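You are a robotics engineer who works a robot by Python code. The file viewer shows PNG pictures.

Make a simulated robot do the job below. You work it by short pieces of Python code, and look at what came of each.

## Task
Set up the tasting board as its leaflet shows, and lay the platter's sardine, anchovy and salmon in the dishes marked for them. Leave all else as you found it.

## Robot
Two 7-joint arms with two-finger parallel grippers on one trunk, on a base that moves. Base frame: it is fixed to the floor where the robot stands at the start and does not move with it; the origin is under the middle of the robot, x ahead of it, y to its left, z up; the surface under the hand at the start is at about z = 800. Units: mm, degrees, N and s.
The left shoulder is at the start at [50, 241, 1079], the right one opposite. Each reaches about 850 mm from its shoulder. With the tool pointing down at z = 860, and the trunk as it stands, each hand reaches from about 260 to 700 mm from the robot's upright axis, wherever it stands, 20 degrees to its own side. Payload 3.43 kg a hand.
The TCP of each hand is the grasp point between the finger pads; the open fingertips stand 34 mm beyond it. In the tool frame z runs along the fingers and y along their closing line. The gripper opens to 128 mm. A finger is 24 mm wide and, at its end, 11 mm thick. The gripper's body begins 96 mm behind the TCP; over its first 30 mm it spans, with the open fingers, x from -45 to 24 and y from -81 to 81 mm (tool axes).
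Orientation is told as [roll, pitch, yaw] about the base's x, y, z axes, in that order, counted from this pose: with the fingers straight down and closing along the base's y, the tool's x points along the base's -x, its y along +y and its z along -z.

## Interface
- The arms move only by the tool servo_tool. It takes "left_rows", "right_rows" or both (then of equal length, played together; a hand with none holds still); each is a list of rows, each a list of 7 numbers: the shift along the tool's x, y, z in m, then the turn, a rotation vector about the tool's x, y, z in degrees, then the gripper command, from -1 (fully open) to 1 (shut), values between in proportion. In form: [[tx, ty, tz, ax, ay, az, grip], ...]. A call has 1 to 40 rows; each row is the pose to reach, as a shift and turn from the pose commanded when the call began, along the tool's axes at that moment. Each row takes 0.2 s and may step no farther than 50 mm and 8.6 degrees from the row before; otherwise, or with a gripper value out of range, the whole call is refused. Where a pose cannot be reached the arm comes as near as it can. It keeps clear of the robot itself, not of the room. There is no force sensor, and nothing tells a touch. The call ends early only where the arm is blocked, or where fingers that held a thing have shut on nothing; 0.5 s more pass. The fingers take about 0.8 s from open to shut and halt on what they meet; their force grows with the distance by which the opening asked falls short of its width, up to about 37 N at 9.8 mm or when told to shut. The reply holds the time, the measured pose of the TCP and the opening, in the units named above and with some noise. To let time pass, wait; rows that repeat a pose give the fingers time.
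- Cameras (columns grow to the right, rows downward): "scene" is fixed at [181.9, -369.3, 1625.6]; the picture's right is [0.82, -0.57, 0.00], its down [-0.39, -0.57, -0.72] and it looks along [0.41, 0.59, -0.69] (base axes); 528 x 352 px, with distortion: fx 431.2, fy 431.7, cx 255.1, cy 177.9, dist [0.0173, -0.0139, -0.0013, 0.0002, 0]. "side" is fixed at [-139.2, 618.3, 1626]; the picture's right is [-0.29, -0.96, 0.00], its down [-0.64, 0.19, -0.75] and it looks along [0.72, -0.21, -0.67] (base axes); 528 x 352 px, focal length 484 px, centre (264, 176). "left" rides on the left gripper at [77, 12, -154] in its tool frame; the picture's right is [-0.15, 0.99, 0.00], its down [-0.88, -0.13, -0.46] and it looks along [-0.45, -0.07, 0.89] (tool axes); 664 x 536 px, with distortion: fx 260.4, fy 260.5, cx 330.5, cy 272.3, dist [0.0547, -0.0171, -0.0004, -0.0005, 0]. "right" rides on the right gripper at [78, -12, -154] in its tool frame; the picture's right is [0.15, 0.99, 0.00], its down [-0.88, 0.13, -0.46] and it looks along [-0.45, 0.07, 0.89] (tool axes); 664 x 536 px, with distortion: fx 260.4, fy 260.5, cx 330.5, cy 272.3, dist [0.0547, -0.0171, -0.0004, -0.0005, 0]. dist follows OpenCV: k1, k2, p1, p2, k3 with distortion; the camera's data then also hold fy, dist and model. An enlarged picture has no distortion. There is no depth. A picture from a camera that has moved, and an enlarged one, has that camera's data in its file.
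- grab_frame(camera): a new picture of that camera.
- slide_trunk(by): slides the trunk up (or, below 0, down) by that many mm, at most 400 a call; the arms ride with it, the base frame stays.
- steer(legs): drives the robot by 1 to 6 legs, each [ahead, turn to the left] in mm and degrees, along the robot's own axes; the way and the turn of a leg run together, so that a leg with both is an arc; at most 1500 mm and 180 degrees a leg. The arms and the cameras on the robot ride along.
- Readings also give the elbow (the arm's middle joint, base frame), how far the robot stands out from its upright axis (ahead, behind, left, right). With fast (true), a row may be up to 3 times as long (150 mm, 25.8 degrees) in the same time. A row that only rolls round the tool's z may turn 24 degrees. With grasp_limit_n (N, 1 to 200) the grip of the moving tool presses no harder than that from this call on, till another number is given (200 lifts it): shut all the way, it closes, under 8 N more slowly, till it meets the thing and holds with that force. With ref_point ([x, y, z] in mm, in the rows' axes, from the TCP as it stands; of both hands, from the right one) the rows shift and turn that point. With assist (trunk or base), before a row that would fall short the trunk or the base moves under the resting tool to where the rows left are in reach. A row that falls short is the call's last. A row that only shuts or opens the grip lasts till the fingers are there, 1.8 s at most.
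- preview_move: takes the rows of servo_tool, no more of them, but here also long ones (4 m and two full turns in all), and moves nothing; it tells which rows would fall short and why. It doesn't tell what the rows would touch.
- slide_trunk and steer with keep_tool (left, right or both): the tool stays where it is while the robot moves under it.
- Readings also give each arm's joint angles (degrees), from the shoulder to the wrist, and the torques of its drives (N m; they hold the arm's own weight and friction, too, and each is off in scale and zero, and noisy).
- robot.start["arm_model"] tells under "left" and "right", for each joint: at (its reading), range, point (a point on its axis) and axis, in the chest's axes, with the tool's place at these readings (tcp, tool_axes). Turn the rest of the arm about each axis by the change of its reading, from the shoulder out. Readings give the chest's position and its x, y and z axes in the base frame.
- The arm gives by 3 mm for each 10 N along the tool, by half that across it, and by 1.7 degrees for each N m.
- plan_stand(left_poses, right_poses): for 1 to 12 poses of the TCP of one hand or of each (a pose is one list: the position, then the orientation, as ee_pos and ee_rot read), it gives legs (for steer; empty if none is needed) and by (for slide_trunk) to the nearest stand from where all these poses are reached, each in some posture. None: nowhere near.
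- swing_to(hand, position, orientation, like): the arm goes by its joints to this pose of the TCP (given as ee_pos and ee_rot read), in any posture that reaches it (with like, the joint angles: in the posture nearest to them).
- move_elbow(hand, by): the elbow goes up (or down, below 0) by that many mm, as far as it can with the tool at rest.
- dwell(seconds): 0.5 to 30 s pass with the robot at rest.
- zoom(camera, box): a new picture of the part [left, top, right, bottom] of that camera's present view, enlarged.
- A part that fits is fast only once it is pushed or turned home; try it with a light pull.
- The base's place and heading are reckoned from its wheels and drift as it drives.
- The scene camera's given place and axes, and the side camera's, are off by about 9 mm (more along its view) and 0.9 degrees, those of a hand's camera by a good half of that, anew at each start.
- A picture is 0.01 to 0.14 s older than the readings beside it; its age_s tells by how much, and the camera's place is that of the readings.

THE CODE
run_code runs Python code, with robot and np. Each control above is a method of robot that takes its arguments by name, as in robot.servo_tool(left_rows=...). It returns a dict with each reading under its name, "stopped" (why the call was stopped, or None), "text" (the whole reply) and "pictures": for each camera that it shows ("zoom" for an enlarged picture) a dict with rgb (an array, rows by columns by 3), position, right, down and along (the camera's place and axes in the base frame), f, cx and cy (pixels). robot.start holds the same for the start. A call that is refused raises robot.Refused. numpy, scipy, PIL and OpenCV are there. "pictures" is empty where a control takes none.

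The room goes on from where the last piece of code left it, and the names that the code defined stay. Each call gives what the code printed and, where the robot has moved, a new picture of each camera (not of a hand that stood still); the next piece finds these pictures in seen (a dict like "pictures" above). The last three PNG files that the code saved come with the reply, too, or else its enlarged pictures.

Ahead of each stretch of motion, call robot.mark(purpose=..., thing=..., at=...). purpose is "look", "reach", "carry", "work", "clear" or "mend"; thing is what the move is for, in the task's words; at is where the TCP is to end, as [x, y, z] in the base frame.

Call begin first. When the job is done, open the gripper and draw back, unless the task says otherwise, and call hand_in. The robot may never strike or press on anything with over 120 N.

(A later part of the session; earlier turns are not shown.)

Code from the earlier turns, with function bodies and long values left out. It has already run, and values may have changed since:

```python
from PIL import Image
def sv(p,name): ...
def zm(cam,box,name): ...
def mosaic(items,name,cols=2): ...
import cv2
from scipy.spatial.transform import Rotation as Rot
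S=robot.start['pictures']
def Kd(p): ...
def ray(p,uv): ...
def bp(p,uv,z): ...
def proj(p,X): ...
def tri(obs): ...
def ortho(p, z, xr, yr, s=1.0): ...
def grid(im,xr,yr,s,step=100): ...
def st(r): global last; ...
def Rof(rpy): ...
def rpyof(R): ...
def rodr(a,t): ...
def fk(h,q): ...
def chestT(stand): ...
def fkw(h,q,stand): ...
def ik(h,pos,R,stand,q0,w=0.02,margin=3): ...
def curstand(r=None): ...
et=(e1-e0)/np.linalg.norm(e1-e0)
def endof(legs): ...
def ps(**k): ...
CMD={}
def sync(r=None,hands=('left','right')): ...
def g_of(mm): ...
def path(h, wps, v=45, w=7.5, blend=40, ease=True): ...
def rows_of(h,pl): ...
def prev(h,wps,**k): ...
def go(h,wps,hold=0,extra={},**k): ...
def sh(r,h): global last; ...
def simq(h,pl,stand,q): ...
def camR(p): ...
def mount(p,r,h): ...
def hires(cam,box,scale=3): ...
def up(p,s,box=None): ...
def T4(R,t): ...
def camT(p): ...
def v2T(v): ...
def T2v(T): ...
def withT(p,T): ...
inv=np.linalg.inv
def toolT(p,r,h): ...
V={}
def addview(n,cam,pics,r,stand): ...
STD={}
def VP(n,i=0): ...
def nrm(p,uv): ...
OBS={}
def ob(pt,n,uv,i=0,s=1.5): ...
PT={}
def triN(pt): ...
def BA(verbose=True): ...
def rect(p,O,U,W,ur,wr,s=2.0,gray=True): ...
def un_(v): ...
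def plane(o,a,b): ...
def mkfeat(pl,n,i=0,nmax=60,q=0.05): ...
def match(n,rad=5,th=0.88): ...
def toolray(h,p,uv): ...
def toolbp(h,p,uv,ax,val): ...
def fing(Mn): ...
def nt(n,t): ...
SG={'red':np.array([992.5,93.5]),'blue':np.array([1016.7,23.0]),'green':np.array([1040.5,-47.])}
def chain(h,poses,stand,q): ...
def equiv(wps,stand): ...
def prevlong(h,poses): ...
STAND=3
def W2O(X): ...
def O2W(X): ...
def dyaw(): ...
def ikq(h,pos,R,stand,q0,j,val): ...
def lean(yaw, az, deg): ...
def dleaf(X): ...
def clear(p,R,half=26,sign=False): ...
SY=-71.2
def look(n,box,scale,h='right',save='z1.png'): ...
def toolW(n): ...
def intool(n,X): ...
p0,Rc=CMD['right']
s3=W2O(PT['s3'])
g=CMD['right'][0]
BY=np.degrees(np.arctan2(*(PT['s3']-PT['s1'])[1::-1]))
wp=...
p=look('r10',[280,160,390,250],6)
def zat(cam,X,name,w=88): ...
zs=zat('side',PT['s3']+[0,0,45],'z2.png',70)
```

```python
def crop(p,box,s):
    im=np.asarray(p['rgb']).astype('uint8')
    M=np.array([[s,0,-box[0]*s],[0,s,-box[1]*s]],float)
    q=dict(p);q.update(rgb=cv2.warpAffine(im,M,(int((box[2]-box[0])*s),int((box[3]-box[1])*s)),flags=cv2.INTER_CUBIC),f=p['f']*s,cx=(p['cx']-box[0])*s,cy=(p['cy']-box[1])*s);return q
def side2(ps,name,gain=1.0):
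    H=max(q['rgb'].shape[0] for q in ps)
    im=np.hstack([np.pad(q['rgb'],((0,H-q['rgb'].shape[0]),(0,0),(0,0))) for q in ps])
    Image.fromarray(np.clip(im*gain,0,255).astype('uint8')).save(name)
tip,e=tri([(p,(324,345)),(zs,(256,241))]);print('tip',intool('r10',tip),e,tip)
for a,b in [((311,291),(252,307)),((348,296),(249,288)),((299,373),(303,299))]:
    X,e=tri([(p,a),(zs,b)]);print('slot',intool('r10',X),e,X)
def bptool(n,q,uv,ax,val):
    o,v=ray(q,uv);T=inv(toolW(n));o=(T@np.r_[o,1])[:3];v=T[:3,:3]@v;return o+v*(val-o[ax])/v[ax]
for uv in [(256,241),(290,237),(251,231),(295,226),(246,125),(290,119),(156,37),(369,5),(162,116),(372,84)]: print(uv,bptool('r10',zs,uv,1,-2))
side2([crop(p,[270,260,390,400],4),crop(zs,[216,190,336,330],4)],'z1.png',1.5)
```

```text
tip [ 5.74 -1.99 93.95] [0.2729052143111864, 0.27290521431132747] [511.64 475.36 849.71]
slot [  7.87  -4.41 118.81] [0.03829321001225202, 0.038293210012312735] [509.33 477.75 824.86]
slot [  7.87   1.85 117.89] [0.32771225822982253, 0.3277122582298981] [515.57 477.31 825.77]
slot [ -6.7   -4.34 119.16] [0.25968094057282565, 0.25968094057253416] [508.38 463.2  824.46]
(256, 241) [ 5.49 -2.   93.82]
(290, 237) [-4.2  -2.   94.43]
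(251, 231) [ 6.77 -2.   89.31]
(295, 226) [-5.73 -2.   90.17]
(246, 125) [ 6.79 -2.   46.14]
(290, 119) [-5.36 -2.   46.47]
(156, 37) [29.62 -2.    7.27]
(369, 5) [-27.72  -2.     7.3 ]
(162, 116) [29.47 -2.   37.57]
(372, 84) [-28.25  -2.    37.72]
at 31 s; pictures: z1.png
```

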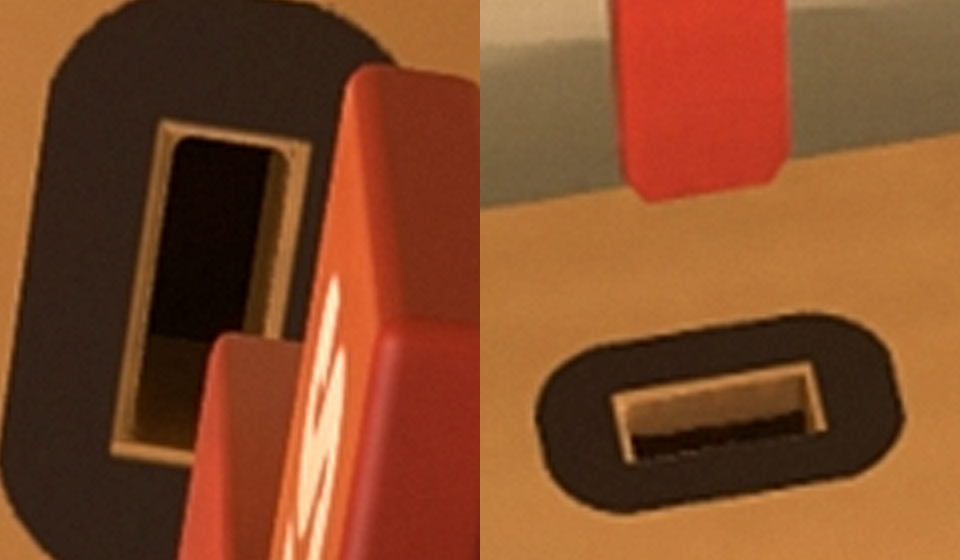

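```python
def rel(h,d,rv=None,gap=None,**k):
    p0,Rc=CMD[h]
    return go(h,[(p0+Rc@np.array(d,float),Rc@Rot.from_rotvec(np.radians(rv if rv is not None else [0,0,0])).as_matrix(),gap)],**k)
def slotlook(n,s,z=5):
    global p,zs,pc,zc
    p=look(n,[280,160,390,250],6,save=None)
    zs=zat('side',PT[s]+[0,0,35],None,70)
    u,v=proj(p,PT[s])[0];pc=crop(p,[u-60,v-70,u+60,v+70],4)
    u,v=proj(zs,PT[s]+[0,0,z])[0];zc=crop(zs,[u-60,v-70,u+60,v+70],4)
    side2([pc,zc],'z1.png',1.5);print(pc['rgb'].shape)
r=rel('right',[0,-1.0,22.5],v=12)
slotlook('r11','s3')
```

```text
right t 32.6 stop None pos [500.0, 481.5, 922.5] rot [-0.2, 0.1, -92.6] gap 2.7 err [1.56 0.24 0.  ] 
  q [68.3, 48.7, -62.4, 56.2, -107.7, 90.8, 26.7] tau [13.24, 3.41, 4.46, 0.83, 0.14, -0.11, 0.48] elbow [604.8, 200.2, 1159.7] chest [257.8, -200.3, 1230.8]
(560, 480, 3)
at 33 s; pictures: scene, right, side, z1.png
```

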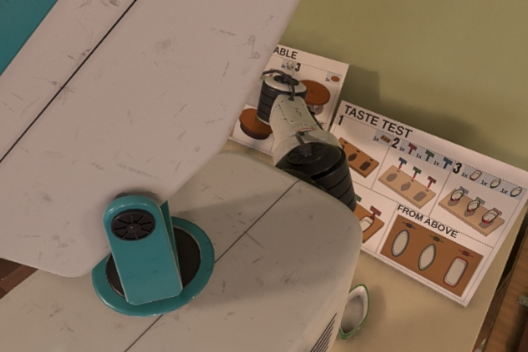

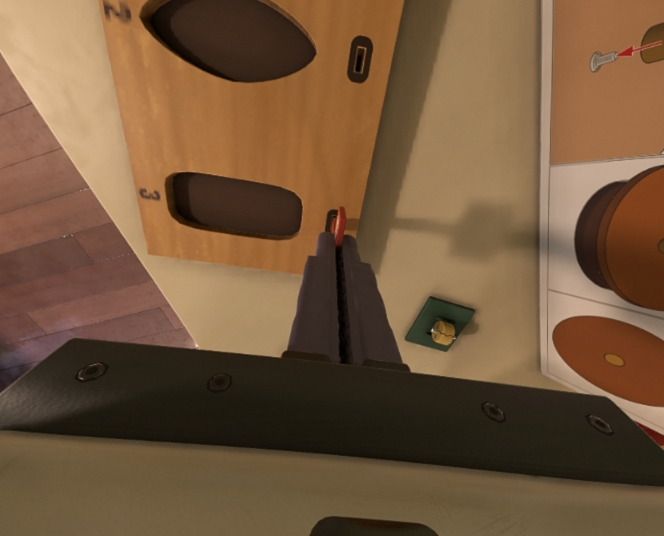

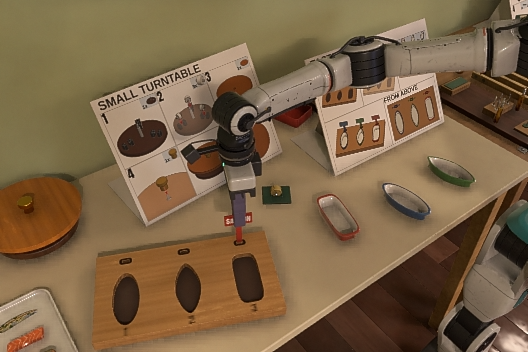

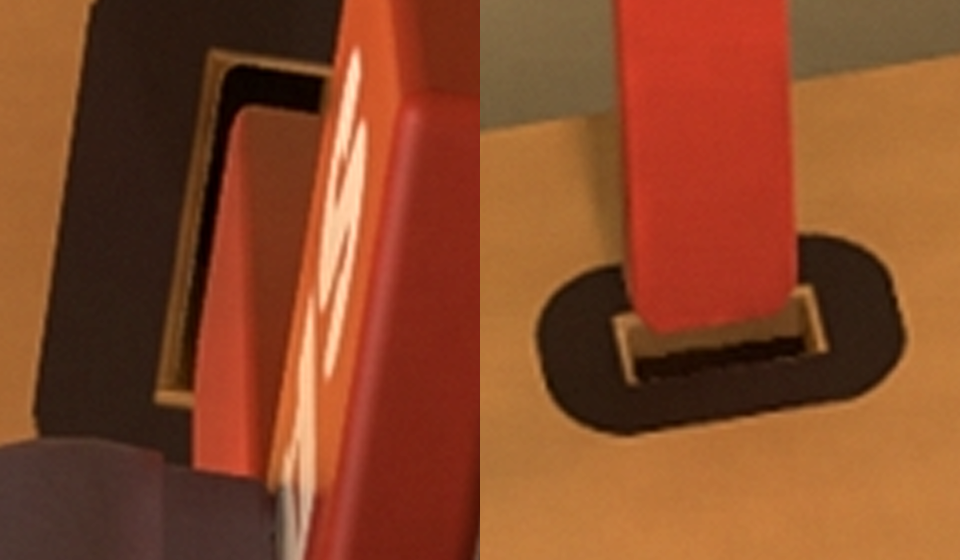

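```python
robot.mark(purpose='work',thing='red SALMON sign into slot 3',at=[499,481,899])
r=rel('right',[0,0,20],v=4,ease=False)
def chk(n,s):
    global p,zs
    p=look(n,[280,160,390,250],6,save=None);zs=zat('side',PT[s]+[0,0,35],None,70)
    side2([crop(p,[200,187,464,539],1),zs],'z1.png',1.3);print('slot in tool',intool(n,PT[s]))
chk('r12','s3')
```

```text
right t 34.0 stop None pos [499.3, 481.5, 903.7] rot [0.0, -0.1, -92.6] gap 2.7 err [0.86 0.24 1.2 ] 
  q [67.0, 47.5, -62.9, 54.2, -108.0, 88.8, 26.0] tau [12.83, 2.54, 4.47, 1.37, 0.28, -0.97, 0.5] elbow [599.5, 199.9, 1152.1] chest [257.9, -200.7, 1230.7]
slot in tool [-0.86  0.32 77.27]
at 34 s; pictures: scene, right, side, z1.png
```

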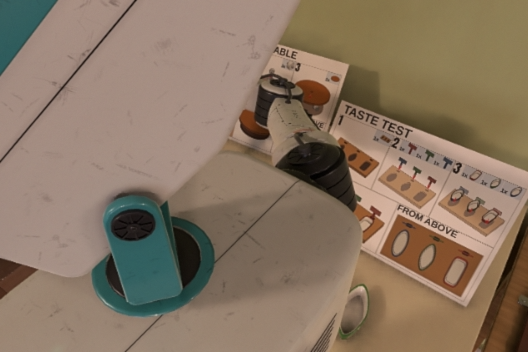

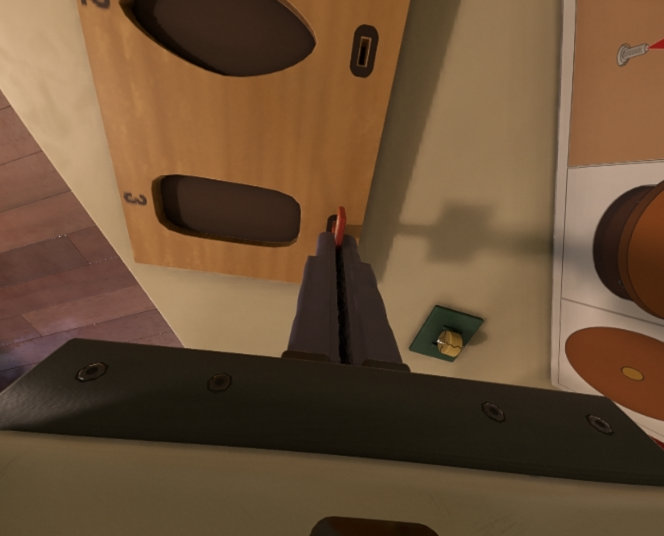

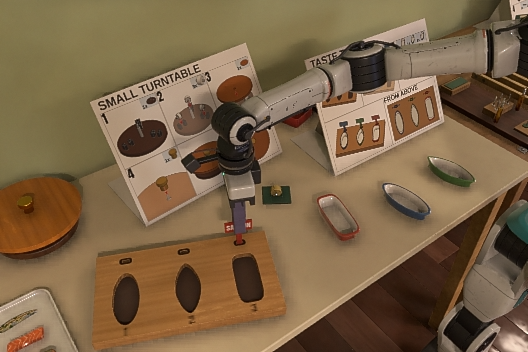

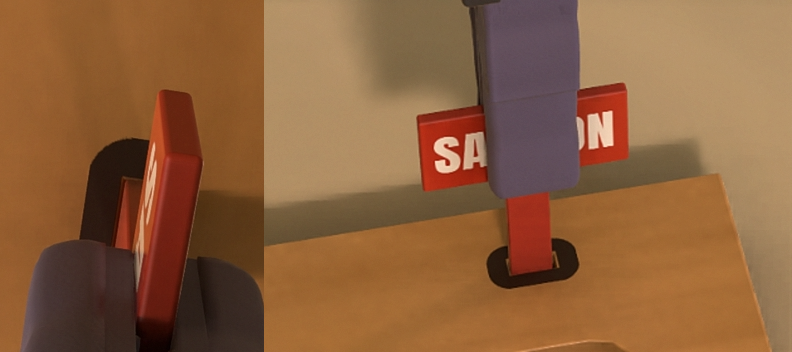

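```python
def shift(a,b,box,m=30):
    g=lambda q:np.asarray(q['rgb']).astype('float32')
    t=g(a)[box[1]:box[3],box[0]:box[2]];y0=max(box[1]-m,0);x0=max(box[0]-m,0)
    r=cv2.matchTemplate(g(b)[y0:box[3]+m,x0:box[2]+m],t,cv2.TM_CCOEFF_NORMED);_,mx,_,(i,j)=cv2.minMaxLoc(r)
    i=min(max(i,1),r.shape[1]-2);j=min(max(j,1),r.shape[0]-2)
    da=(r[j,i-1]-r[j,i+1])/(2*(r[j,i-1]-2*r[j,i]+r[j,i+1]));db=(r[j-1,i]-r[j+1,i])/(2*(r[j-1,i]-2*r[j,i]+r[j+1,i]))
    return np.array([i+da+x0-box[0],j+db+y0-box[1]]),mx
def signdz(a,b,s):
    X=PT[s]+[0,24,55];u,v=proj(a,X)[0];k=(proj(a,X+[0,0,1])[0]-[u,v])[1]
    d,mx=shift(a,b,[int(u-30),int(v-55),int(u+30),int(v+55)])
    u,v=proj(a,PT[s]+[0,11,0])[0];d2,m2=shift(a,b,[int(u-25),int(v-25),int(u+10),int(v+30)])
    print('sign dz %.2f mm (du %.1f px, %.2f); board dz %.2f mm (du %.1f)'%(d[1]/k,d[0],mx,d2[1]/k,d2[0]))
z0=zs;p0_=p
r=rel('right',[0,0,9],v=3,ease=False)
chk('r13','s3');signdz(z0,zs,'s3');print('in hand',shift(p0_,p,[360,330,400,420]))
```

```text
right t 34.8 stop None pos [497.7, 481.1, 901.7] rot [0.1, 0.0, -92.7] gap 2.7 err [-0.74 -0.16  8.2 ] 
  q [66.7, 47.1, -63.0, 53.7, -108.3, 88.4, 25.9] tau [8.32, 0.76, 2.39, 0.2, 0.5, -1.62, 0.48] elbow [598.2, 202.0, 1149.9] chest [257.5, -202.4, 1232.0]
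slot in tool [-0.33  0.97 74.6 ]
sign dz -2.49 mm (du 1.2 px, 0.99); board dz -0.00 mm (du -0.0)
in hand (array([-0.11, -0.95], dtype=float32), 0.9763455986976624)
at 35 s; pictures: scene, side, z1.png
```

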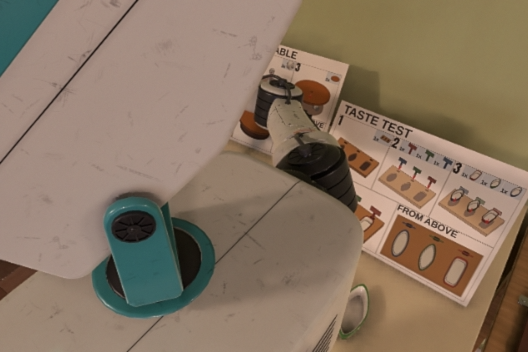

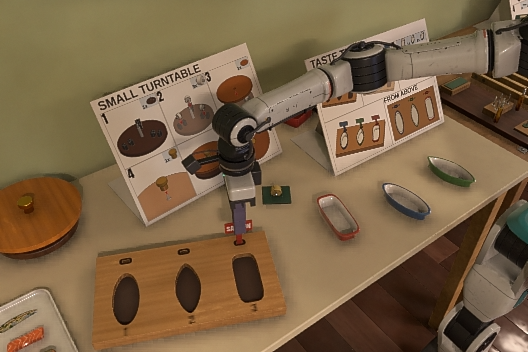

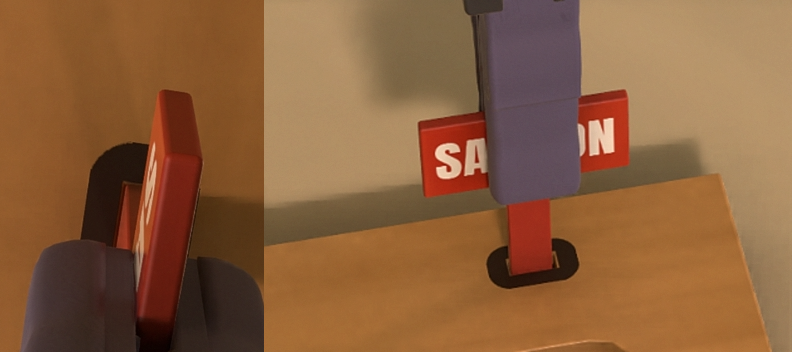

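```python
def jac(h,q,stand):
    p0=fkw(h,q,stand)[0];return np.array([(fkw(h,q+np.eye(7)[i]*.01,stand)[0]-p0)/1000/np.radians(.01) for i in range(7)])
def force(h,tau0):
    q=np.array(last[h+'_joint angles']);J=jac(h,q,curstand())
    return np.linalg.lstsq(J,np.array(last[h+'_joint torques'])-tau0,rcond=None)[0]
tau0=np.array([13.24,3.41,4.46,0.83,0.14,-0.11,0.48])
print('force on sign',force('right',tau0))
z0=zs
r=rel('right',[0,0,-11],v=4,ease=False)
print('force on sign',force('right',tau0))
chk('r14','s3');signdz(z0,zs,'s3')
```

```text
force on sign [ -2.62   5.28 -13.49]
right t 35.8 stop None pos [499.4, 482.0, 904.2] rot [0.1, 0.0, -92.6] gap 2.7 err [ 0.96  0.74 -0.3 ] 
  q [67.0, 47.6, -62.9, 54.6, -108.2, 88.9, 26.3] tau [14.12, 3.44, 5.39, 1.52, 0.51, -0.74, 0.44] elbow [600.6, 198.4, 1153.4] chest [259.2, -201.2, 1231.5]
force on sign [-0.73  1.07  1.47]
slot in tool [-1.62  0.5  77.65]
sign dz 2.04 mm (du -0.7 px, 0.99); board dz -0.00 mm (du -0.0)
at 36 s; pictures: scene, side, z1.png
```

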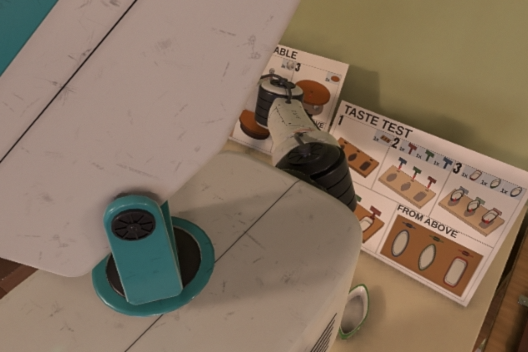

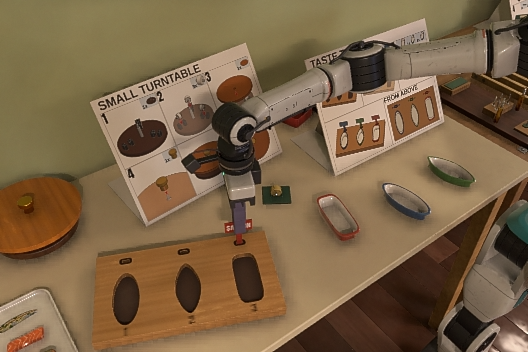

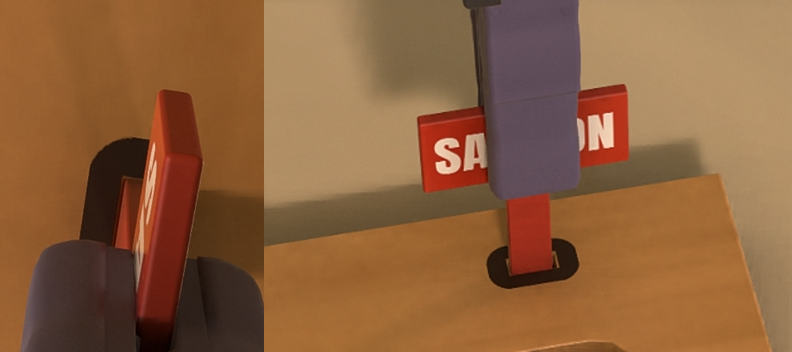

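```python
O,U,W,ur,wr=plane(PT['A_bl'],PT['A_br'],PT['A_tl'])
zl=zat('side',O+U*115+W*105,None,66)
im,_=rect(zl,O+W*150,U,-W,(25,205),(0,90),s=6,gray=False)
zl2=zat('side',O+U*210+W*195,None,66)
im2,_=rect(zl2,O+W*262,U,-W,(125,305),(0,110),s=6,gray=False)
Image.fromarray(np.vstack([im,im2])).save('z1.png')
p=look('r14b',[310,0,420,90],6,save=None);side2([p],'z2.png',2.0)
```

```text
at 36 s; pictures: z1.png, z2.png
```

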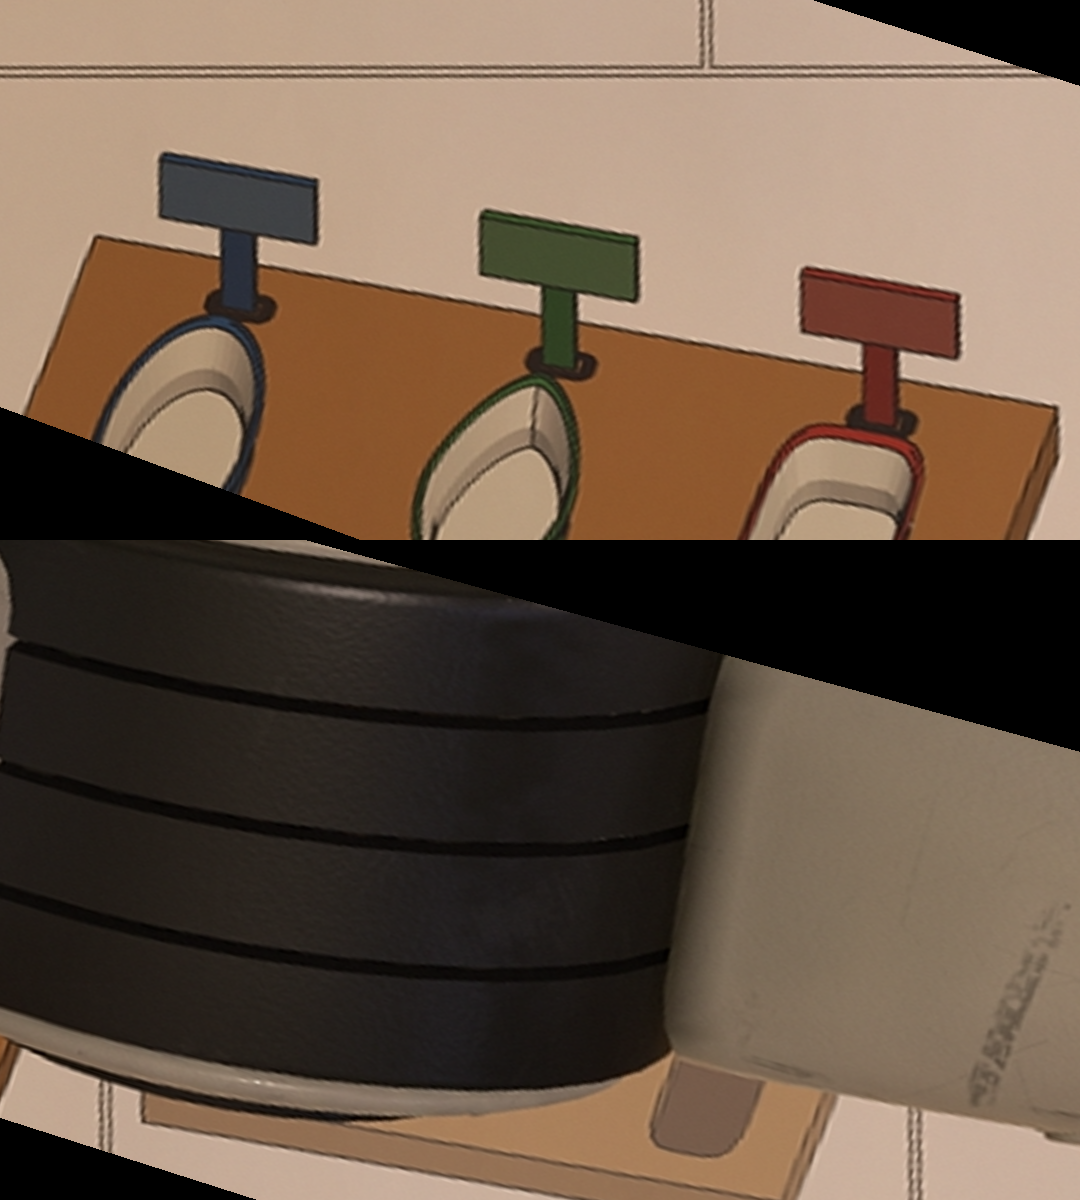

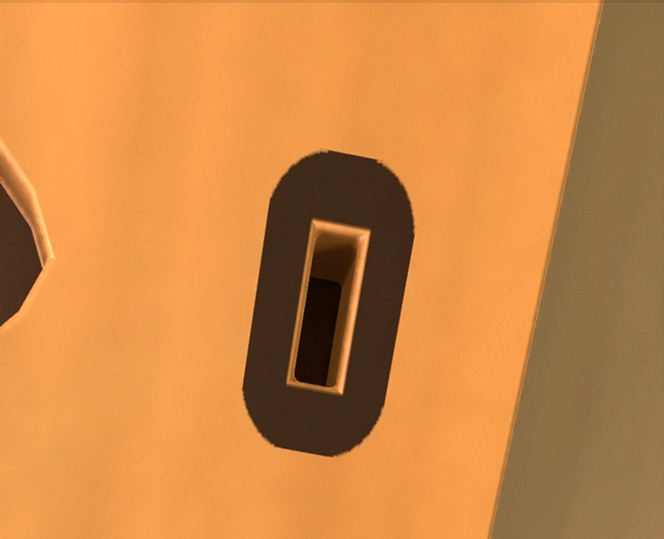

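```python
zt=PT['s2'][2]
A_=bp(p,(341,224),zt);B_=bp(p,(315,390),zt);print('outer len',np.linalg.norm(A_-B_))
d=un_(A_-B_);wall=(A_+B_)/2+d*6.35
o,v=ray(p,(327,279));X=o+v*((wall-o)@d)/(v@d);print('depth',zt-X[2], 'near inner edge',(bp(p,(313,384),zt-0.7)-(A_+B_)/2)@d)
p0_=V['r13']['pics'][0]
r=rel('right',[-0.7,0.5,18],v=4,ease=False,hold=1)
print('force on sign',force('right',tau0))
chk('r15','s3');signdz(z0,zs,'s3');print('in hand',shift(p0_,p,[360,330,400,420]))
```

```text
outer len 14.494954392583596
depth 16.552802153076755 near inner edge -6.615290411719599
right t 37.1 stop None pos [498.9, 480.9, 901.3] rot [0.0, 0.3, -92.7] gap 2.7 err [-0.01  0.36 14.8 ] 
  q [66.6, 47.1, -62.9, 53.5, -108.2, 88.0, 25.8] tau [3.22, -0.35, -0.74, -0.42, 0.5, -1.79, 0.48] elbow [596.4, 197.8, 1149.6] chest [258.4, -204.8, 1231.2]
force on sign [ -2.97   5.53 -24.19]
slot in tool [-0.74  0.76 74.36]
sign dz 0.11 mm (du 0.8 px, 0.99); board dz -0.01 mm (du -0.0)
in hand (array([-0.11, -0.35], dtype=float32), 0.9890732169151306)
at 37 s; pictures: scene, side, z1.png
```

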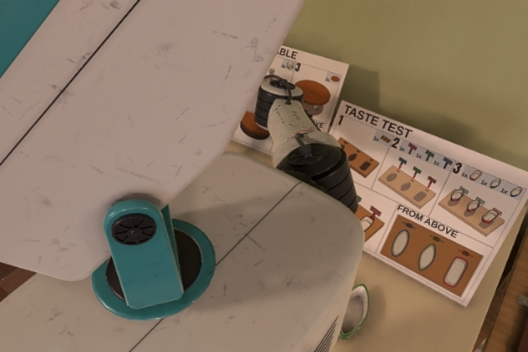

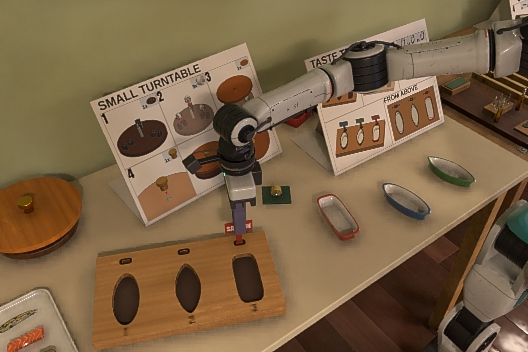

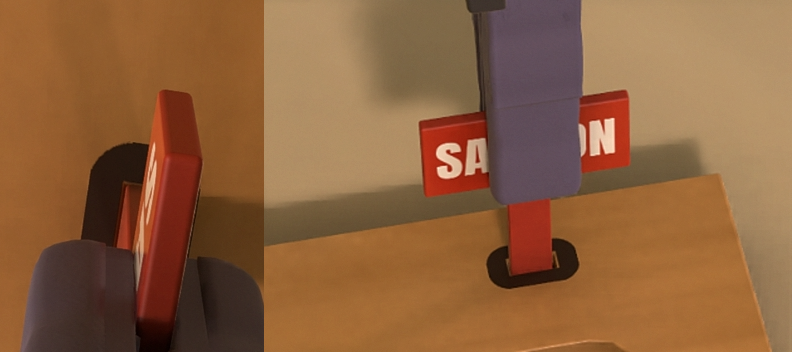

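```python
z0=zs
r=rel('right',[0,0,-18.5],v=6,ease=False)
print('force on sign',force('right',tau0))
chk('r16','s3');signdz(z0,zs,'s3')
```

```text
right t 38.4 stop None pos [499.2, 480.7, 904.2] rot [0.1, 0.0, -92.6] gap 2.7 err [ 0.29  0.16 -0.8 ] 
  q [67.0, 47.7, -62.9, 54.7, -108.0, 88.9, 26.3] tau [13.86, 2.92, 4.86, 0.97, 0.35, -0.5, 0.42] elbow [598.6, 198.9, 1152.0] chest [258.7, -201.1, 1232.2]
force on sign [-0.86  1.32  0.24]
slot in tool [-0.45 -0.19 78.51]
sign dz 3.73 mm (du -1.2 px, 0.98); board dz -0.00 mm (du -0.0)
at 38 s; pictures: scene, right, side, z1.png
```

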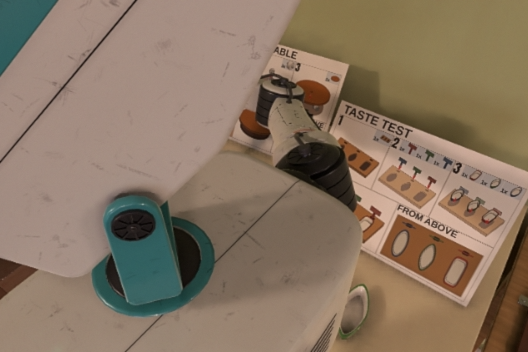

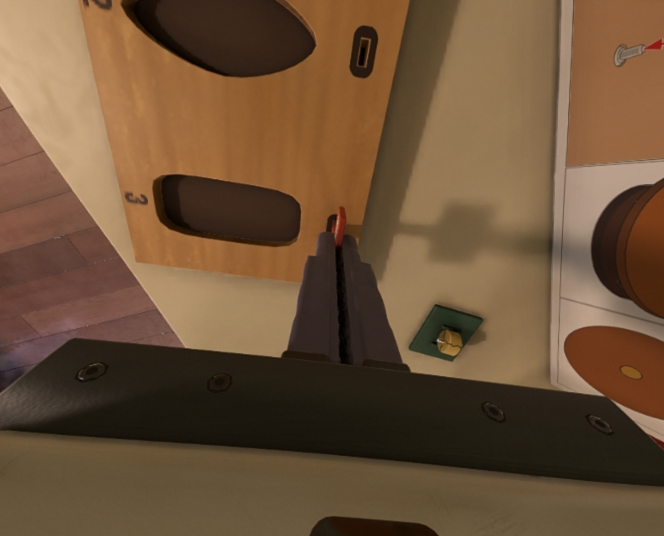

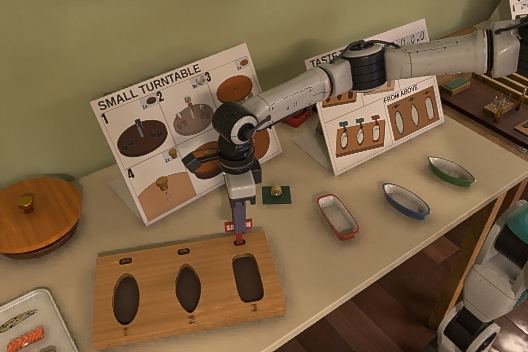

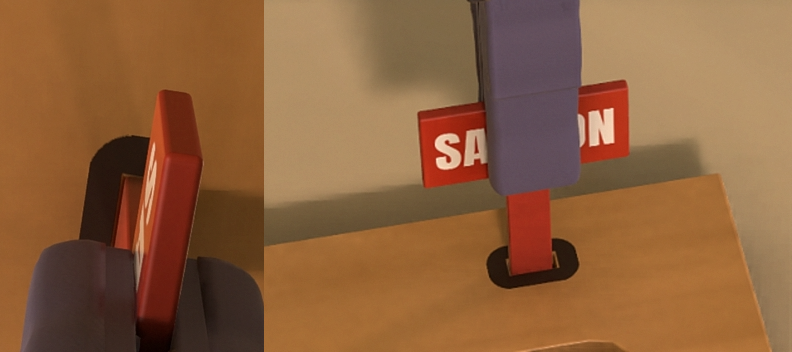

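```python
pb,Rb=CMD['right']
r=go('right',[(pb+[0,0,28],None,None)],v=10)
r=go('right',[(pb+[0,0,17.5],None,None)],v=10)
slotlook('r17','s3')
```

```text
right t 39.6 stop None pos [498.0, 480.7, 933.7] rot [-0.1, 0.0, -92.5] gap 2.7 err [-0.91  0.16  0.7 ] 
  q [69.4, 49.0, -62.4, 57.0, -107.5, 92.2, 27.1] tau [13.38, 3.31, 4.77, 1.14, 0.16, -0.09, 0.49] elbow [606.1, 197.0, 1162.4] chest [258.5, -201.0, 1232.3]
right t 40.4 stop None pos [498.4, 480.8, 923.1] rot [-0.1, 0.0, -92.5] gap 2.7 err [-0.51  0.26  0.6 ] 
  q [68.4, 48.7, -62.6, 56.4, -107.7, 90.9, 26.8] tau [12.6, 4.17, 4.58, 1.18, 0.24, -0.26, 0.47] elbow [602.4, 199.3, 1158.7] chest [258.6, -201.1, 1232.3]
(560, 480, 3)
at 40 s; pictures: scene, right, side, z1.png
```

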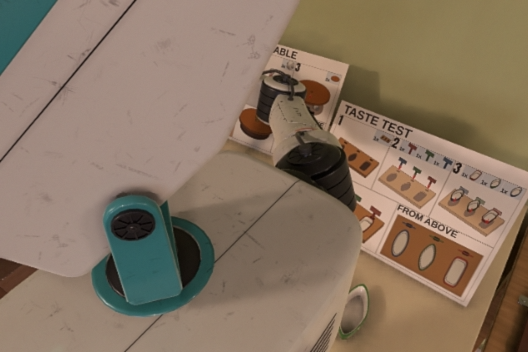

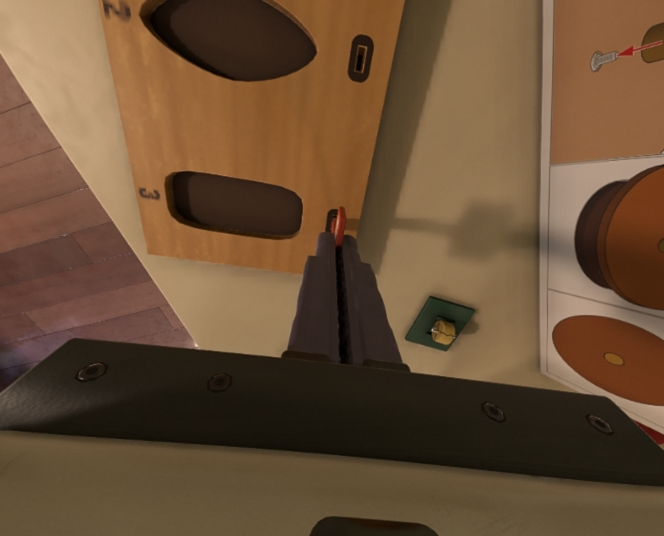

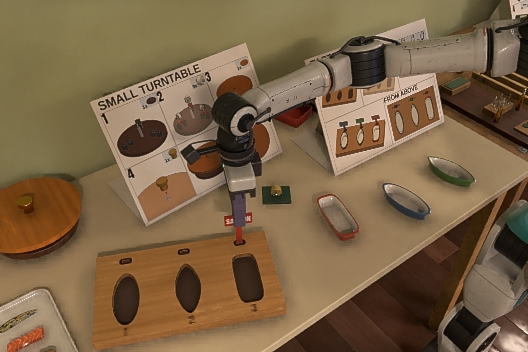

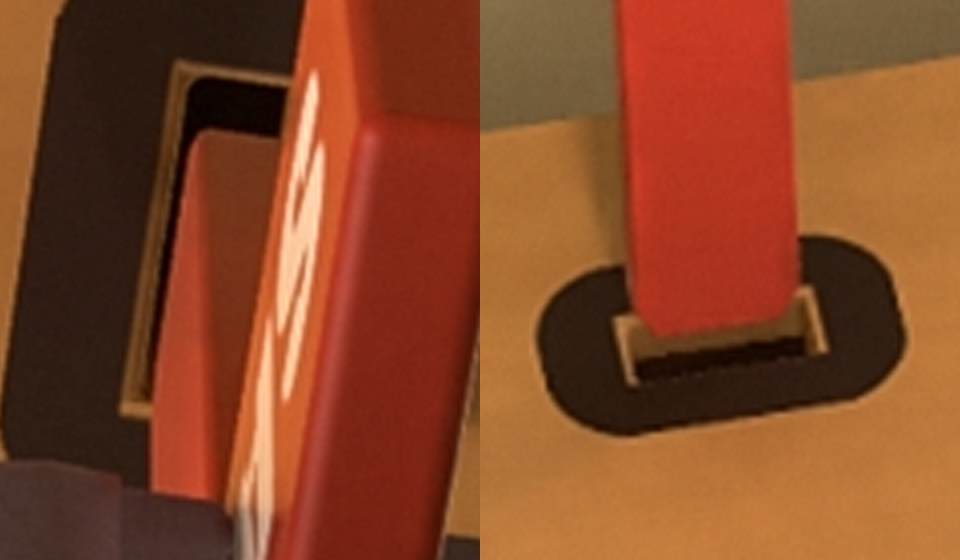

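```python
r=go('right',[([pb[0],pb[1],889],None,None)],v=6,ease=False,hold=1)
print('force on sign',force('right',tau0))
chk('r18','s3');signdz(z0,zs,'s3');z1=zs
r=go('right',[([pb[0],pb[1],902.4],None,None)],v=6)
print('force on sign',force('right',tau0))
chk('r19','s3');signdz(z1,zs,'s3')
```

```text
right t 41.9 stop None pos [498.4, 481.3, 900.7] rot [0.0, 0.4, -92.8] gap 2.7 err [-0.51  0.76 11.7 ] 
  q [66.6, 47.3, -63.0, 53.8, -108.1, 88.0, 25.8] tau [4.79, 1.08, 0.0, -0.13, 0.3, -1.31, 0.5] elbow [598.3, 198.0, 1151.1] chest [257.9, -203.9, 1232.1]
force on sign [ -1.49   3.55 -19.38]
slot in tool [-0.11  1.33 74.55]
sign dz 0.09 mm (du -0.0 px, 1.00); board dz -0.07 mm (du 0.1)
right t 43.1 stop None pos [498.4, 480.9, 904.0] rot [-0.1, 0.1, -92.6] gap 2.7 err [-0.51  0.36  1.6 ] 
  q [66.7, 47.9, -63.0, 54.9, -107.9, 88.4, 26.3] tau [13.28, 4.24, 4.6, 1.0, 0.22, -0.15, 0.45] elbow [600.5, 196.1, 1151.0] chest [258.5, -200.1, 1231.2]
force on sign [ 0.81 -0.62  0.94]
slot in tool [-0.52  0.61 76.5 ]
sign dz 0.87 mm (du -0.4 px, 0.99); board dz -0.00 mm (du 0.0)
at 43 s; pictures: scene, right, side, z1.png
```

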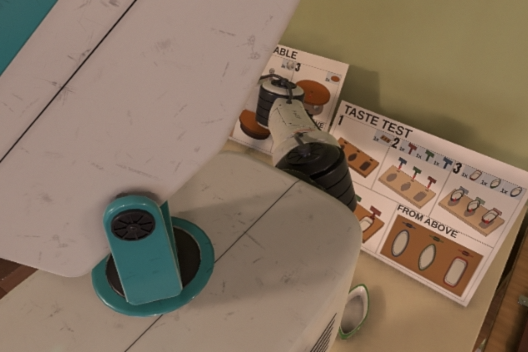

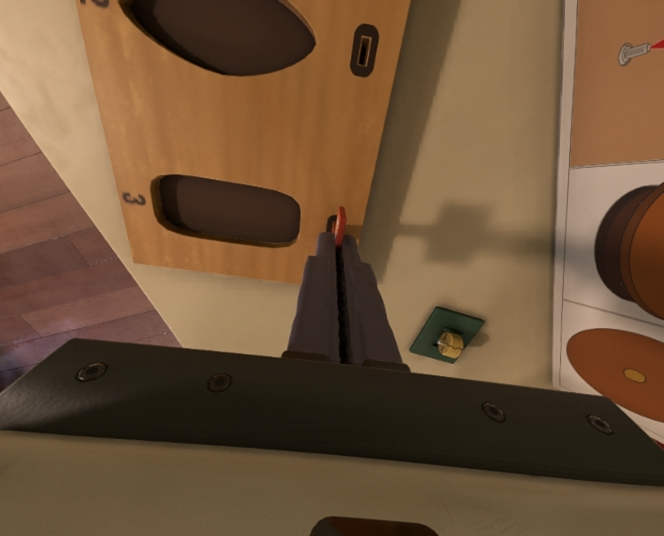

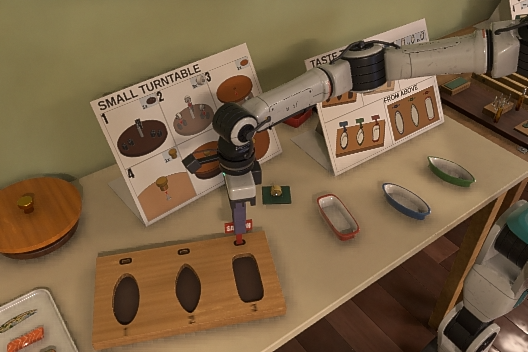

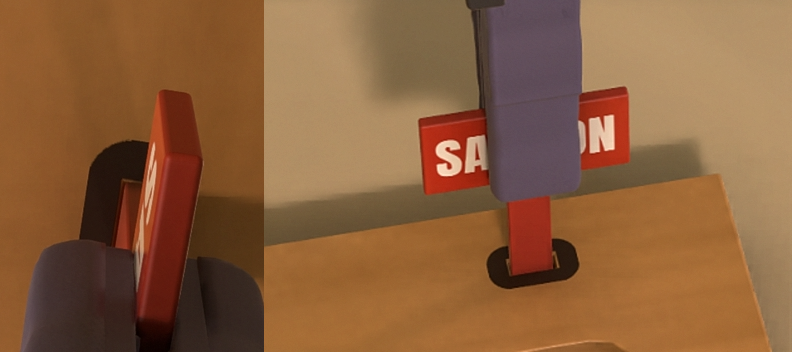

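```python
r=go('right',[([pb[0],pb[1],900],None,None)],v=6)
robot.mark(purpose='clear',thing='red SALMON sign',at=[float(pb[0]),float(pb[1]),960])
r=go('right',[(None,None,30)])
SG['red']=((PT['sr_a']+PT['sr_b'])/2)[:2];SG['blue']=((PT['sb_a']+PT['sb_b'])/2)[:2];SG['green']=2*SG['blue']-SG['red']
g=W2O([*SG['green'],901])
wp=[([pb[0],pb[1],990],None,None),(W2O([720,390,1050]),[0,0,-80],None),(W2O([850,275,1065]),[0,0,SY+dyaw()],None),(W2O([985,110,1065]),None,None),([*g[:2],1040],None,None),([*g[:2],950],None,None)]
print([round(clear(a,b,26)) for a,b,_ in path('right',wp,v=42)])
r=prev('right',wp+[(g,None,None)],v=42)
zs=zat('side',PT['s3']+[0,0,35],'z1.png',70);signdz(z1,zs,'s3')
```

```text
right t 43.7 stop None pos [498.7, 481.4, 900.9] rot [0.0, 0.3, -92.6] gap 2.7 err [-0.21  0.86  0.9 ] 
  q [66.5, 48.0, -63.0, 55.3, -108.0, 88.2, 26.6] tau [11.75, 3.93, 4.14, 1.19, 0.43, -0.11, 0.46] elbow [600.5, 196.1, 1151.0] chest [258.5, -200.1, 1231.4]
right t 44.4 stop None pos [499.7, 479.0, 899.1] rot [-0.2, -0.1, -92.6] gap 29.4 err [ 0.79 -1.54 -0.9 ] 
  q [66.5, 47.9, -62.9, 54.6, -107.7, 88.3, 26.0] tau [13.26, 3.53, 4.59, 0.54, 0.21, -0.11, 0.42] elbow [603.2, 198.6, 1151.8] chest [258.5, -200.0, 1231.3]
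[182, 199, 207, 194, 175, 156, 137, 119, 103, 91, 78, 51, 29, 41, 56, 70, 83, 91, 92, 92, 89, 77, 55, 48, 52]
26 every row is in reach
sign dz 0.74 mm (du 0.9 px, 0.99); board dz -0.00 mm (du 0.0)
at 45 s; pictures: scene, right, side, z1.png
```

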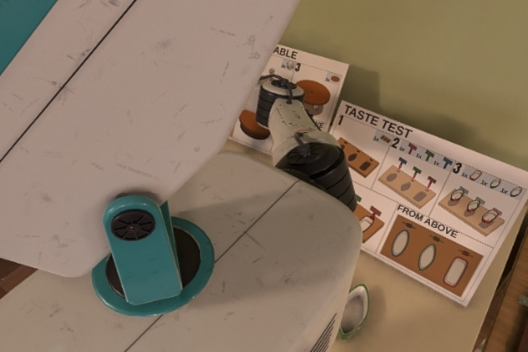

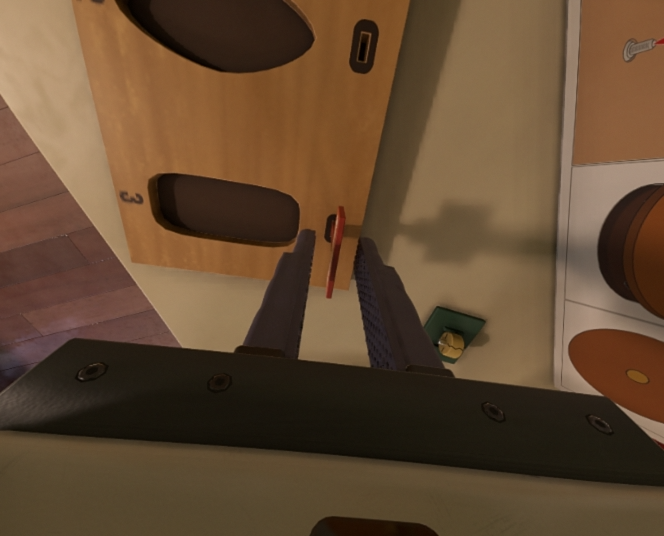

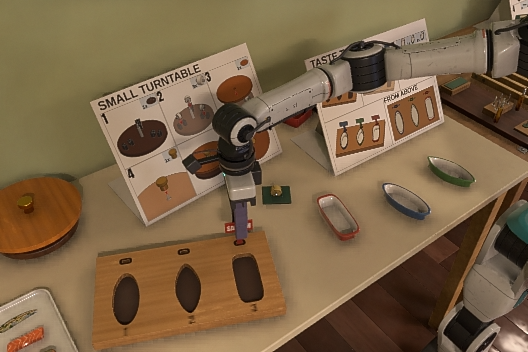

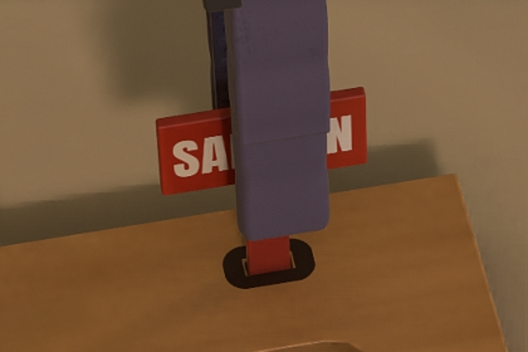

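```python
wp[2]=(W2O([866,283,1075]),[0,0,SY+dyaw()],None);wp[3]=(W2O([985,110,1070]),None,None)
print([round(clear(a,b,26)) for a,b,_ in path('right',wp,v=42)])
r=prev('right',wp+[(g,None,None)],v=42)
if 'every row' in r['text']:
    robot.mark(purpose='reach',thing='green ANCHOVY sign',at=g.tolist())
    r=go('right',wp,v=42)
    p=look('r20',[270,170,400,300],4)
    print(proj(p,[[*(SG['green']+s*28.6*et),891.5] for s in(1,-1)]))
```

```text
[182, 199, 207, 194, 175, 156, 137, 118, 102, 87, 73, 58, 45, 53, 65, 76, 88, 93, 94, 92, 90, 77, 55, 48, 52]
26 every row is in reach
right t 49.9 stop None pos [1045.6, -24.4, 950.3] rot [0.0, 0.0, -69.9] gap 29.4 err [ 1.16 -0.38  0.3 ] 
  q [94.8, 127.2, -97.8, 44.1, -89.2, 85.0, -83.0] tau [-6.89, -0.4, 4.22, -0.77, 0.16, -0.25, 0.5] elbow [769.6, -143.0, 1208.8] chest [259.3, -200.1, 1227.5]
[[345.28 132.99]
 [303.28 399.59]]
at 50 s; pictures: scene, right, side, z1.png
```

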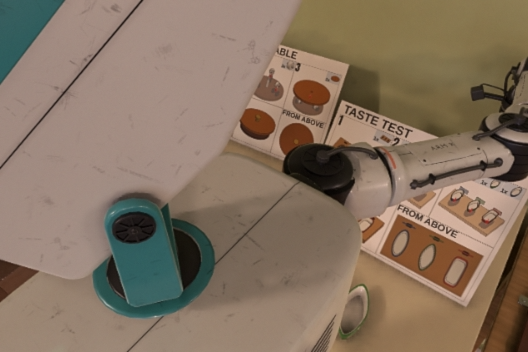

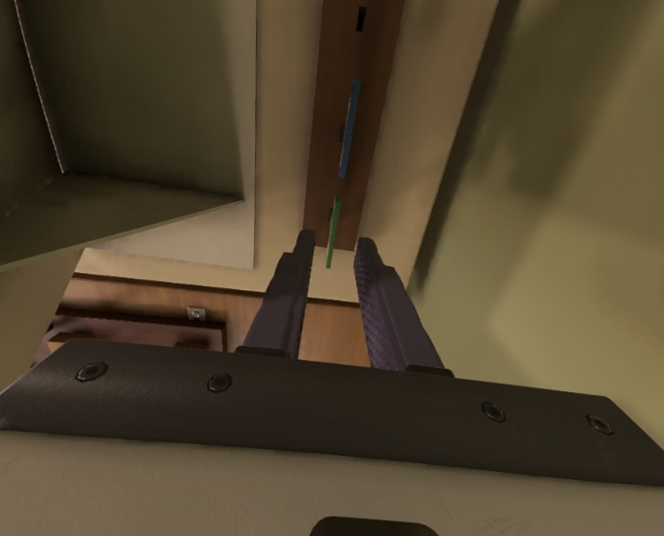

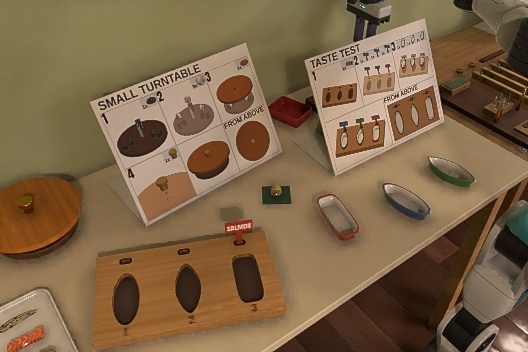

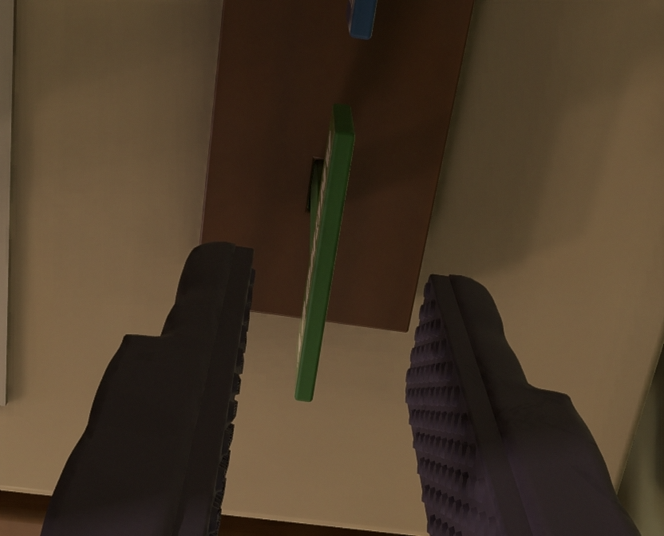

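```python
c=(toolbp('right',p,(344,134),2,58.5)+toolbp('right',p,(303,401),2,58.5))/2;print(c)
p0,Rc=CMD['right'];g=p0+Rc@[c[0],c[1]-0.3,0];g[2]=901
r=go('right',[(g,None,22)],v=25)
r=go('right',[(None,None,0)],hold=1)
sA=curstand();sho=fkw('right',last['right_joint angles'],sA)[2][1];hd=np.array([np.cos(np.radians(sA[2])),np.sin(np.radians(sA[2])),0])
for D in(90,100,110,120): print(D,np.linalg.norm(W2O([*PT['s2'][:2],1137])-sho-hd*D),np.linalg.norm(W2O([*SG['blue'],1137])-sho-hd*D))
D=105
s2=W2O(PT['s2'])
wp=[(W2O([*SG['green'],1070]),None,None),(W2O([985,110,1080]),None,None),(W2O([862,275,1085]),[0,0,-68],None),(W2O([720,390,1075]),[0,0,-80],None),([*(s2-hd*D)[:2],1035],[0,0,BY+dyaw()],None)]
if 1.5<r['right_finger_gap']<4.5:
    robot.mark(purpose='carry',thing='green ANCHOVY sign',at=[float(s2[0]),float(s2[1]),901])
    wp=[([*g[:2],1000],None,None)]+wp
    print([round(clear(a,b,13,True)) for a,b,_ in path('right',wp,v=36)])
    r=prev('right',wp,v=36)
    if 'every row' in r['text']:
        r=go('right',[([*g[:2],935],None,None)],v=14)
        r=go('right',wp,v=38)
```

```text
[-0.14 -1.77 58.5 ]
right t 51.0 stop None pos [1044.2, -25.2, 901.1] rot [0.1, -0.1, -69.9] gap 21.9 err [ 1.66 -0.33  0.1 ] 
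  q [103.2, 127.1, -105.2, 42.0, -92.1, 80.9, -84.0] tau [-6.18, -2.54, 3.73, -0.48, 0.2, -0.21, 0.5] elbow [774.0, -139.7, 1184.5] chest [259.3, -200.1, 1228.0]
right t 52.0 stop None pos [1044.3, -25.2, 901.0] rot [0.1, -0.1, -69.9] gap 2.9 err [ 1.76 -0.33  0.  ] 
  q [103.3, 127.1, -105.2, 42.0, -92.1, 80.9, -84.0] tau [-6.25, -3.3, 3.8, -0.57, 0.23, -0.13, 0.45] elbow [774.0, -139.7, 1184.5] chest [259.3, -200.1, 1228.0]
90 598.2771101114422 588.3850470878348
100 589.4524041315956 591.3236768996879
110 580.6658014639205 594.4160311497155
120 571.9190582966755 597.6597236834624
[65, 50, 47, 66, 93, 109, 112, 112, 112, 110, 103, 93, 82, 72, 61, 51, 53, 63, 83, 96, 108, 121, 134, 148, 161, 174, 184, 190]
28 every row is in reach
right t 53.2 stop None pos [1042.2, -24.4, 935.7] rot [0.1, 0.0, -69.9] gap 2.9 err [-0.34  0.47  0.7 ] 
  q [97.5, 127.9, -99.8, 44.9, -90.6, 83.9, -82.6] tau [-6.37, -2.01, 4.24, -1.05, 0.28, -0.12, 0.39] elbow [771.9, -146.0, 1202.5] chest [259.3, -200.1, 1228.0]
right t 58.8 stop None pos [540.0, 502.2, 1034.9] rot [0.2, 0.2, -92.5] gap 2.9 err [-1.17 -0.5  -0.1 ] 
  q [80.7, 46.3, -55.2, 44.8, -115.2, 104.3, 15.8] tau [12.94, 2.42, 3.84, 1.78, 0.28, -0.18, 0.46] elbow [587.6, 214.4, 1200.3] chest [259.8, -200.6, 1229.4]
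at 59 s; pictures: scene, right, side
```

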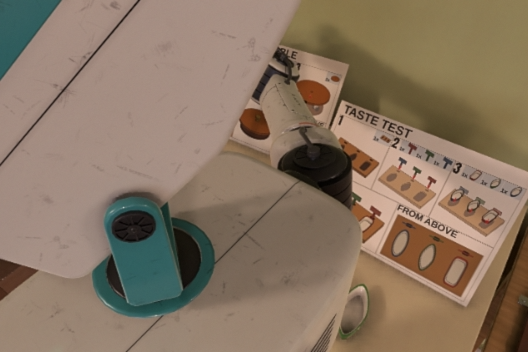

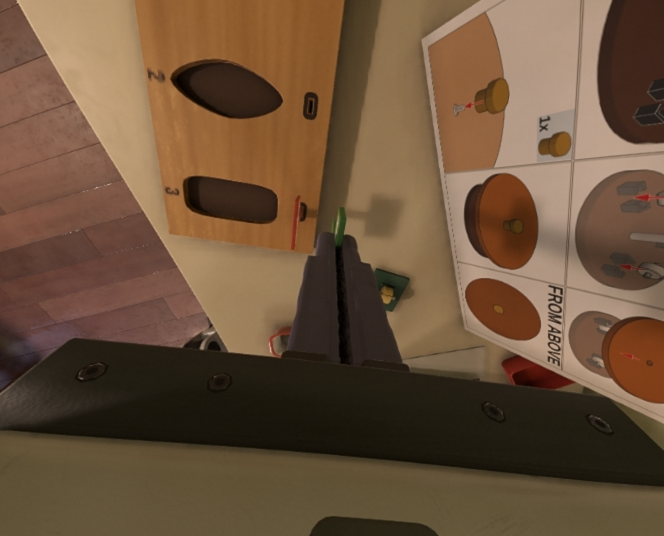

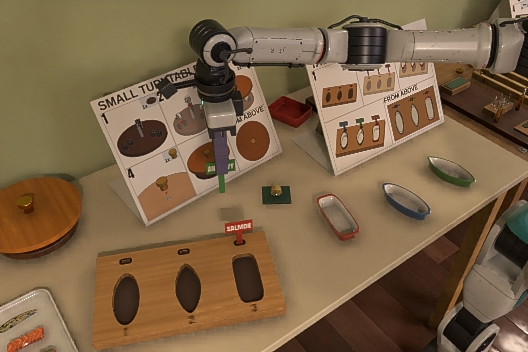

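```python
r=st(robot.steer(legs=[[106,0]]));sync()
def newstand():
    global STAND
    STD[STAND+1]=STD[STAND].copy();STAND+=1
def prune():
    used={n for k,n in OBS}
    for n in list(V):
        if n not in used: V.pop(n)
prune();newstand()
p=look('r21',[120,0,664,360],2.5,save=None)
print(match('r21',rad=8));BA(1)
s2=W2O(PT['s2']);print(s2,dyaw())
wp=[([*s2[:2],945],[0,0,BY+dyaw()],None)]
g=W2O([*SG['blue'],901])
prev('right',wp+[([*s2[:2],895],None,None),([*s2[:2],990],None,None),(W2O([720,390,1050]),[0,0,-80],None),(W2O([866,283,1075]),[0,0,SY+dyaw()],None),(W2O([985,110,1070]),None,None),([*g[:2],1040],None,None),(g,None,None)])
zs=zat('side',PT['s2']+[0,0,100],'z1.png',100)
```

```text
stopped None; time_s 60.5; left_ee_pos [-275.9, 80.3, 1118.6]; left_ee_rot [0.0, 0.1, 110.2]; left_finger_gap 128.0; right_ee_pos [502.7, 600.3, 1035.4]; right_ee_rot [0.1, 0.3, -92.3]; right_finger_gap 2.9; robot x, y, heading [223.1, -99.9, 110.2]; chest position [223.2, -102.2, 1229.5]; 
21
r21 21 0.36 [-0.   0.   0.8 -0.4  0.4  0. ]
right [  71.52  -13.21 -142.73  -22.46  -19.72   79.94] sd [0.39 0.38 0.74 0.06 0.06 0.07]
left [  83.49    9.87 -156.99  -20.03  -23.23   96.4 ] sd [0.49 0.55 0.81 0.11 0.09 0.09]
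stand 2 [ 0.  0.  0. -0. -0. -0.]
stand 3 [ 4.9  -8.5   0.01  0.01  0.01 -1.49]
stand 4 [ 5.12 -8.14 -0.1  -0.   -0.   -1.58]
[504.4  601.24 825.93] 1.582692460957406
28 every row is in reach
at 60 s; pictures: scene, right, left, side, z1.png
```

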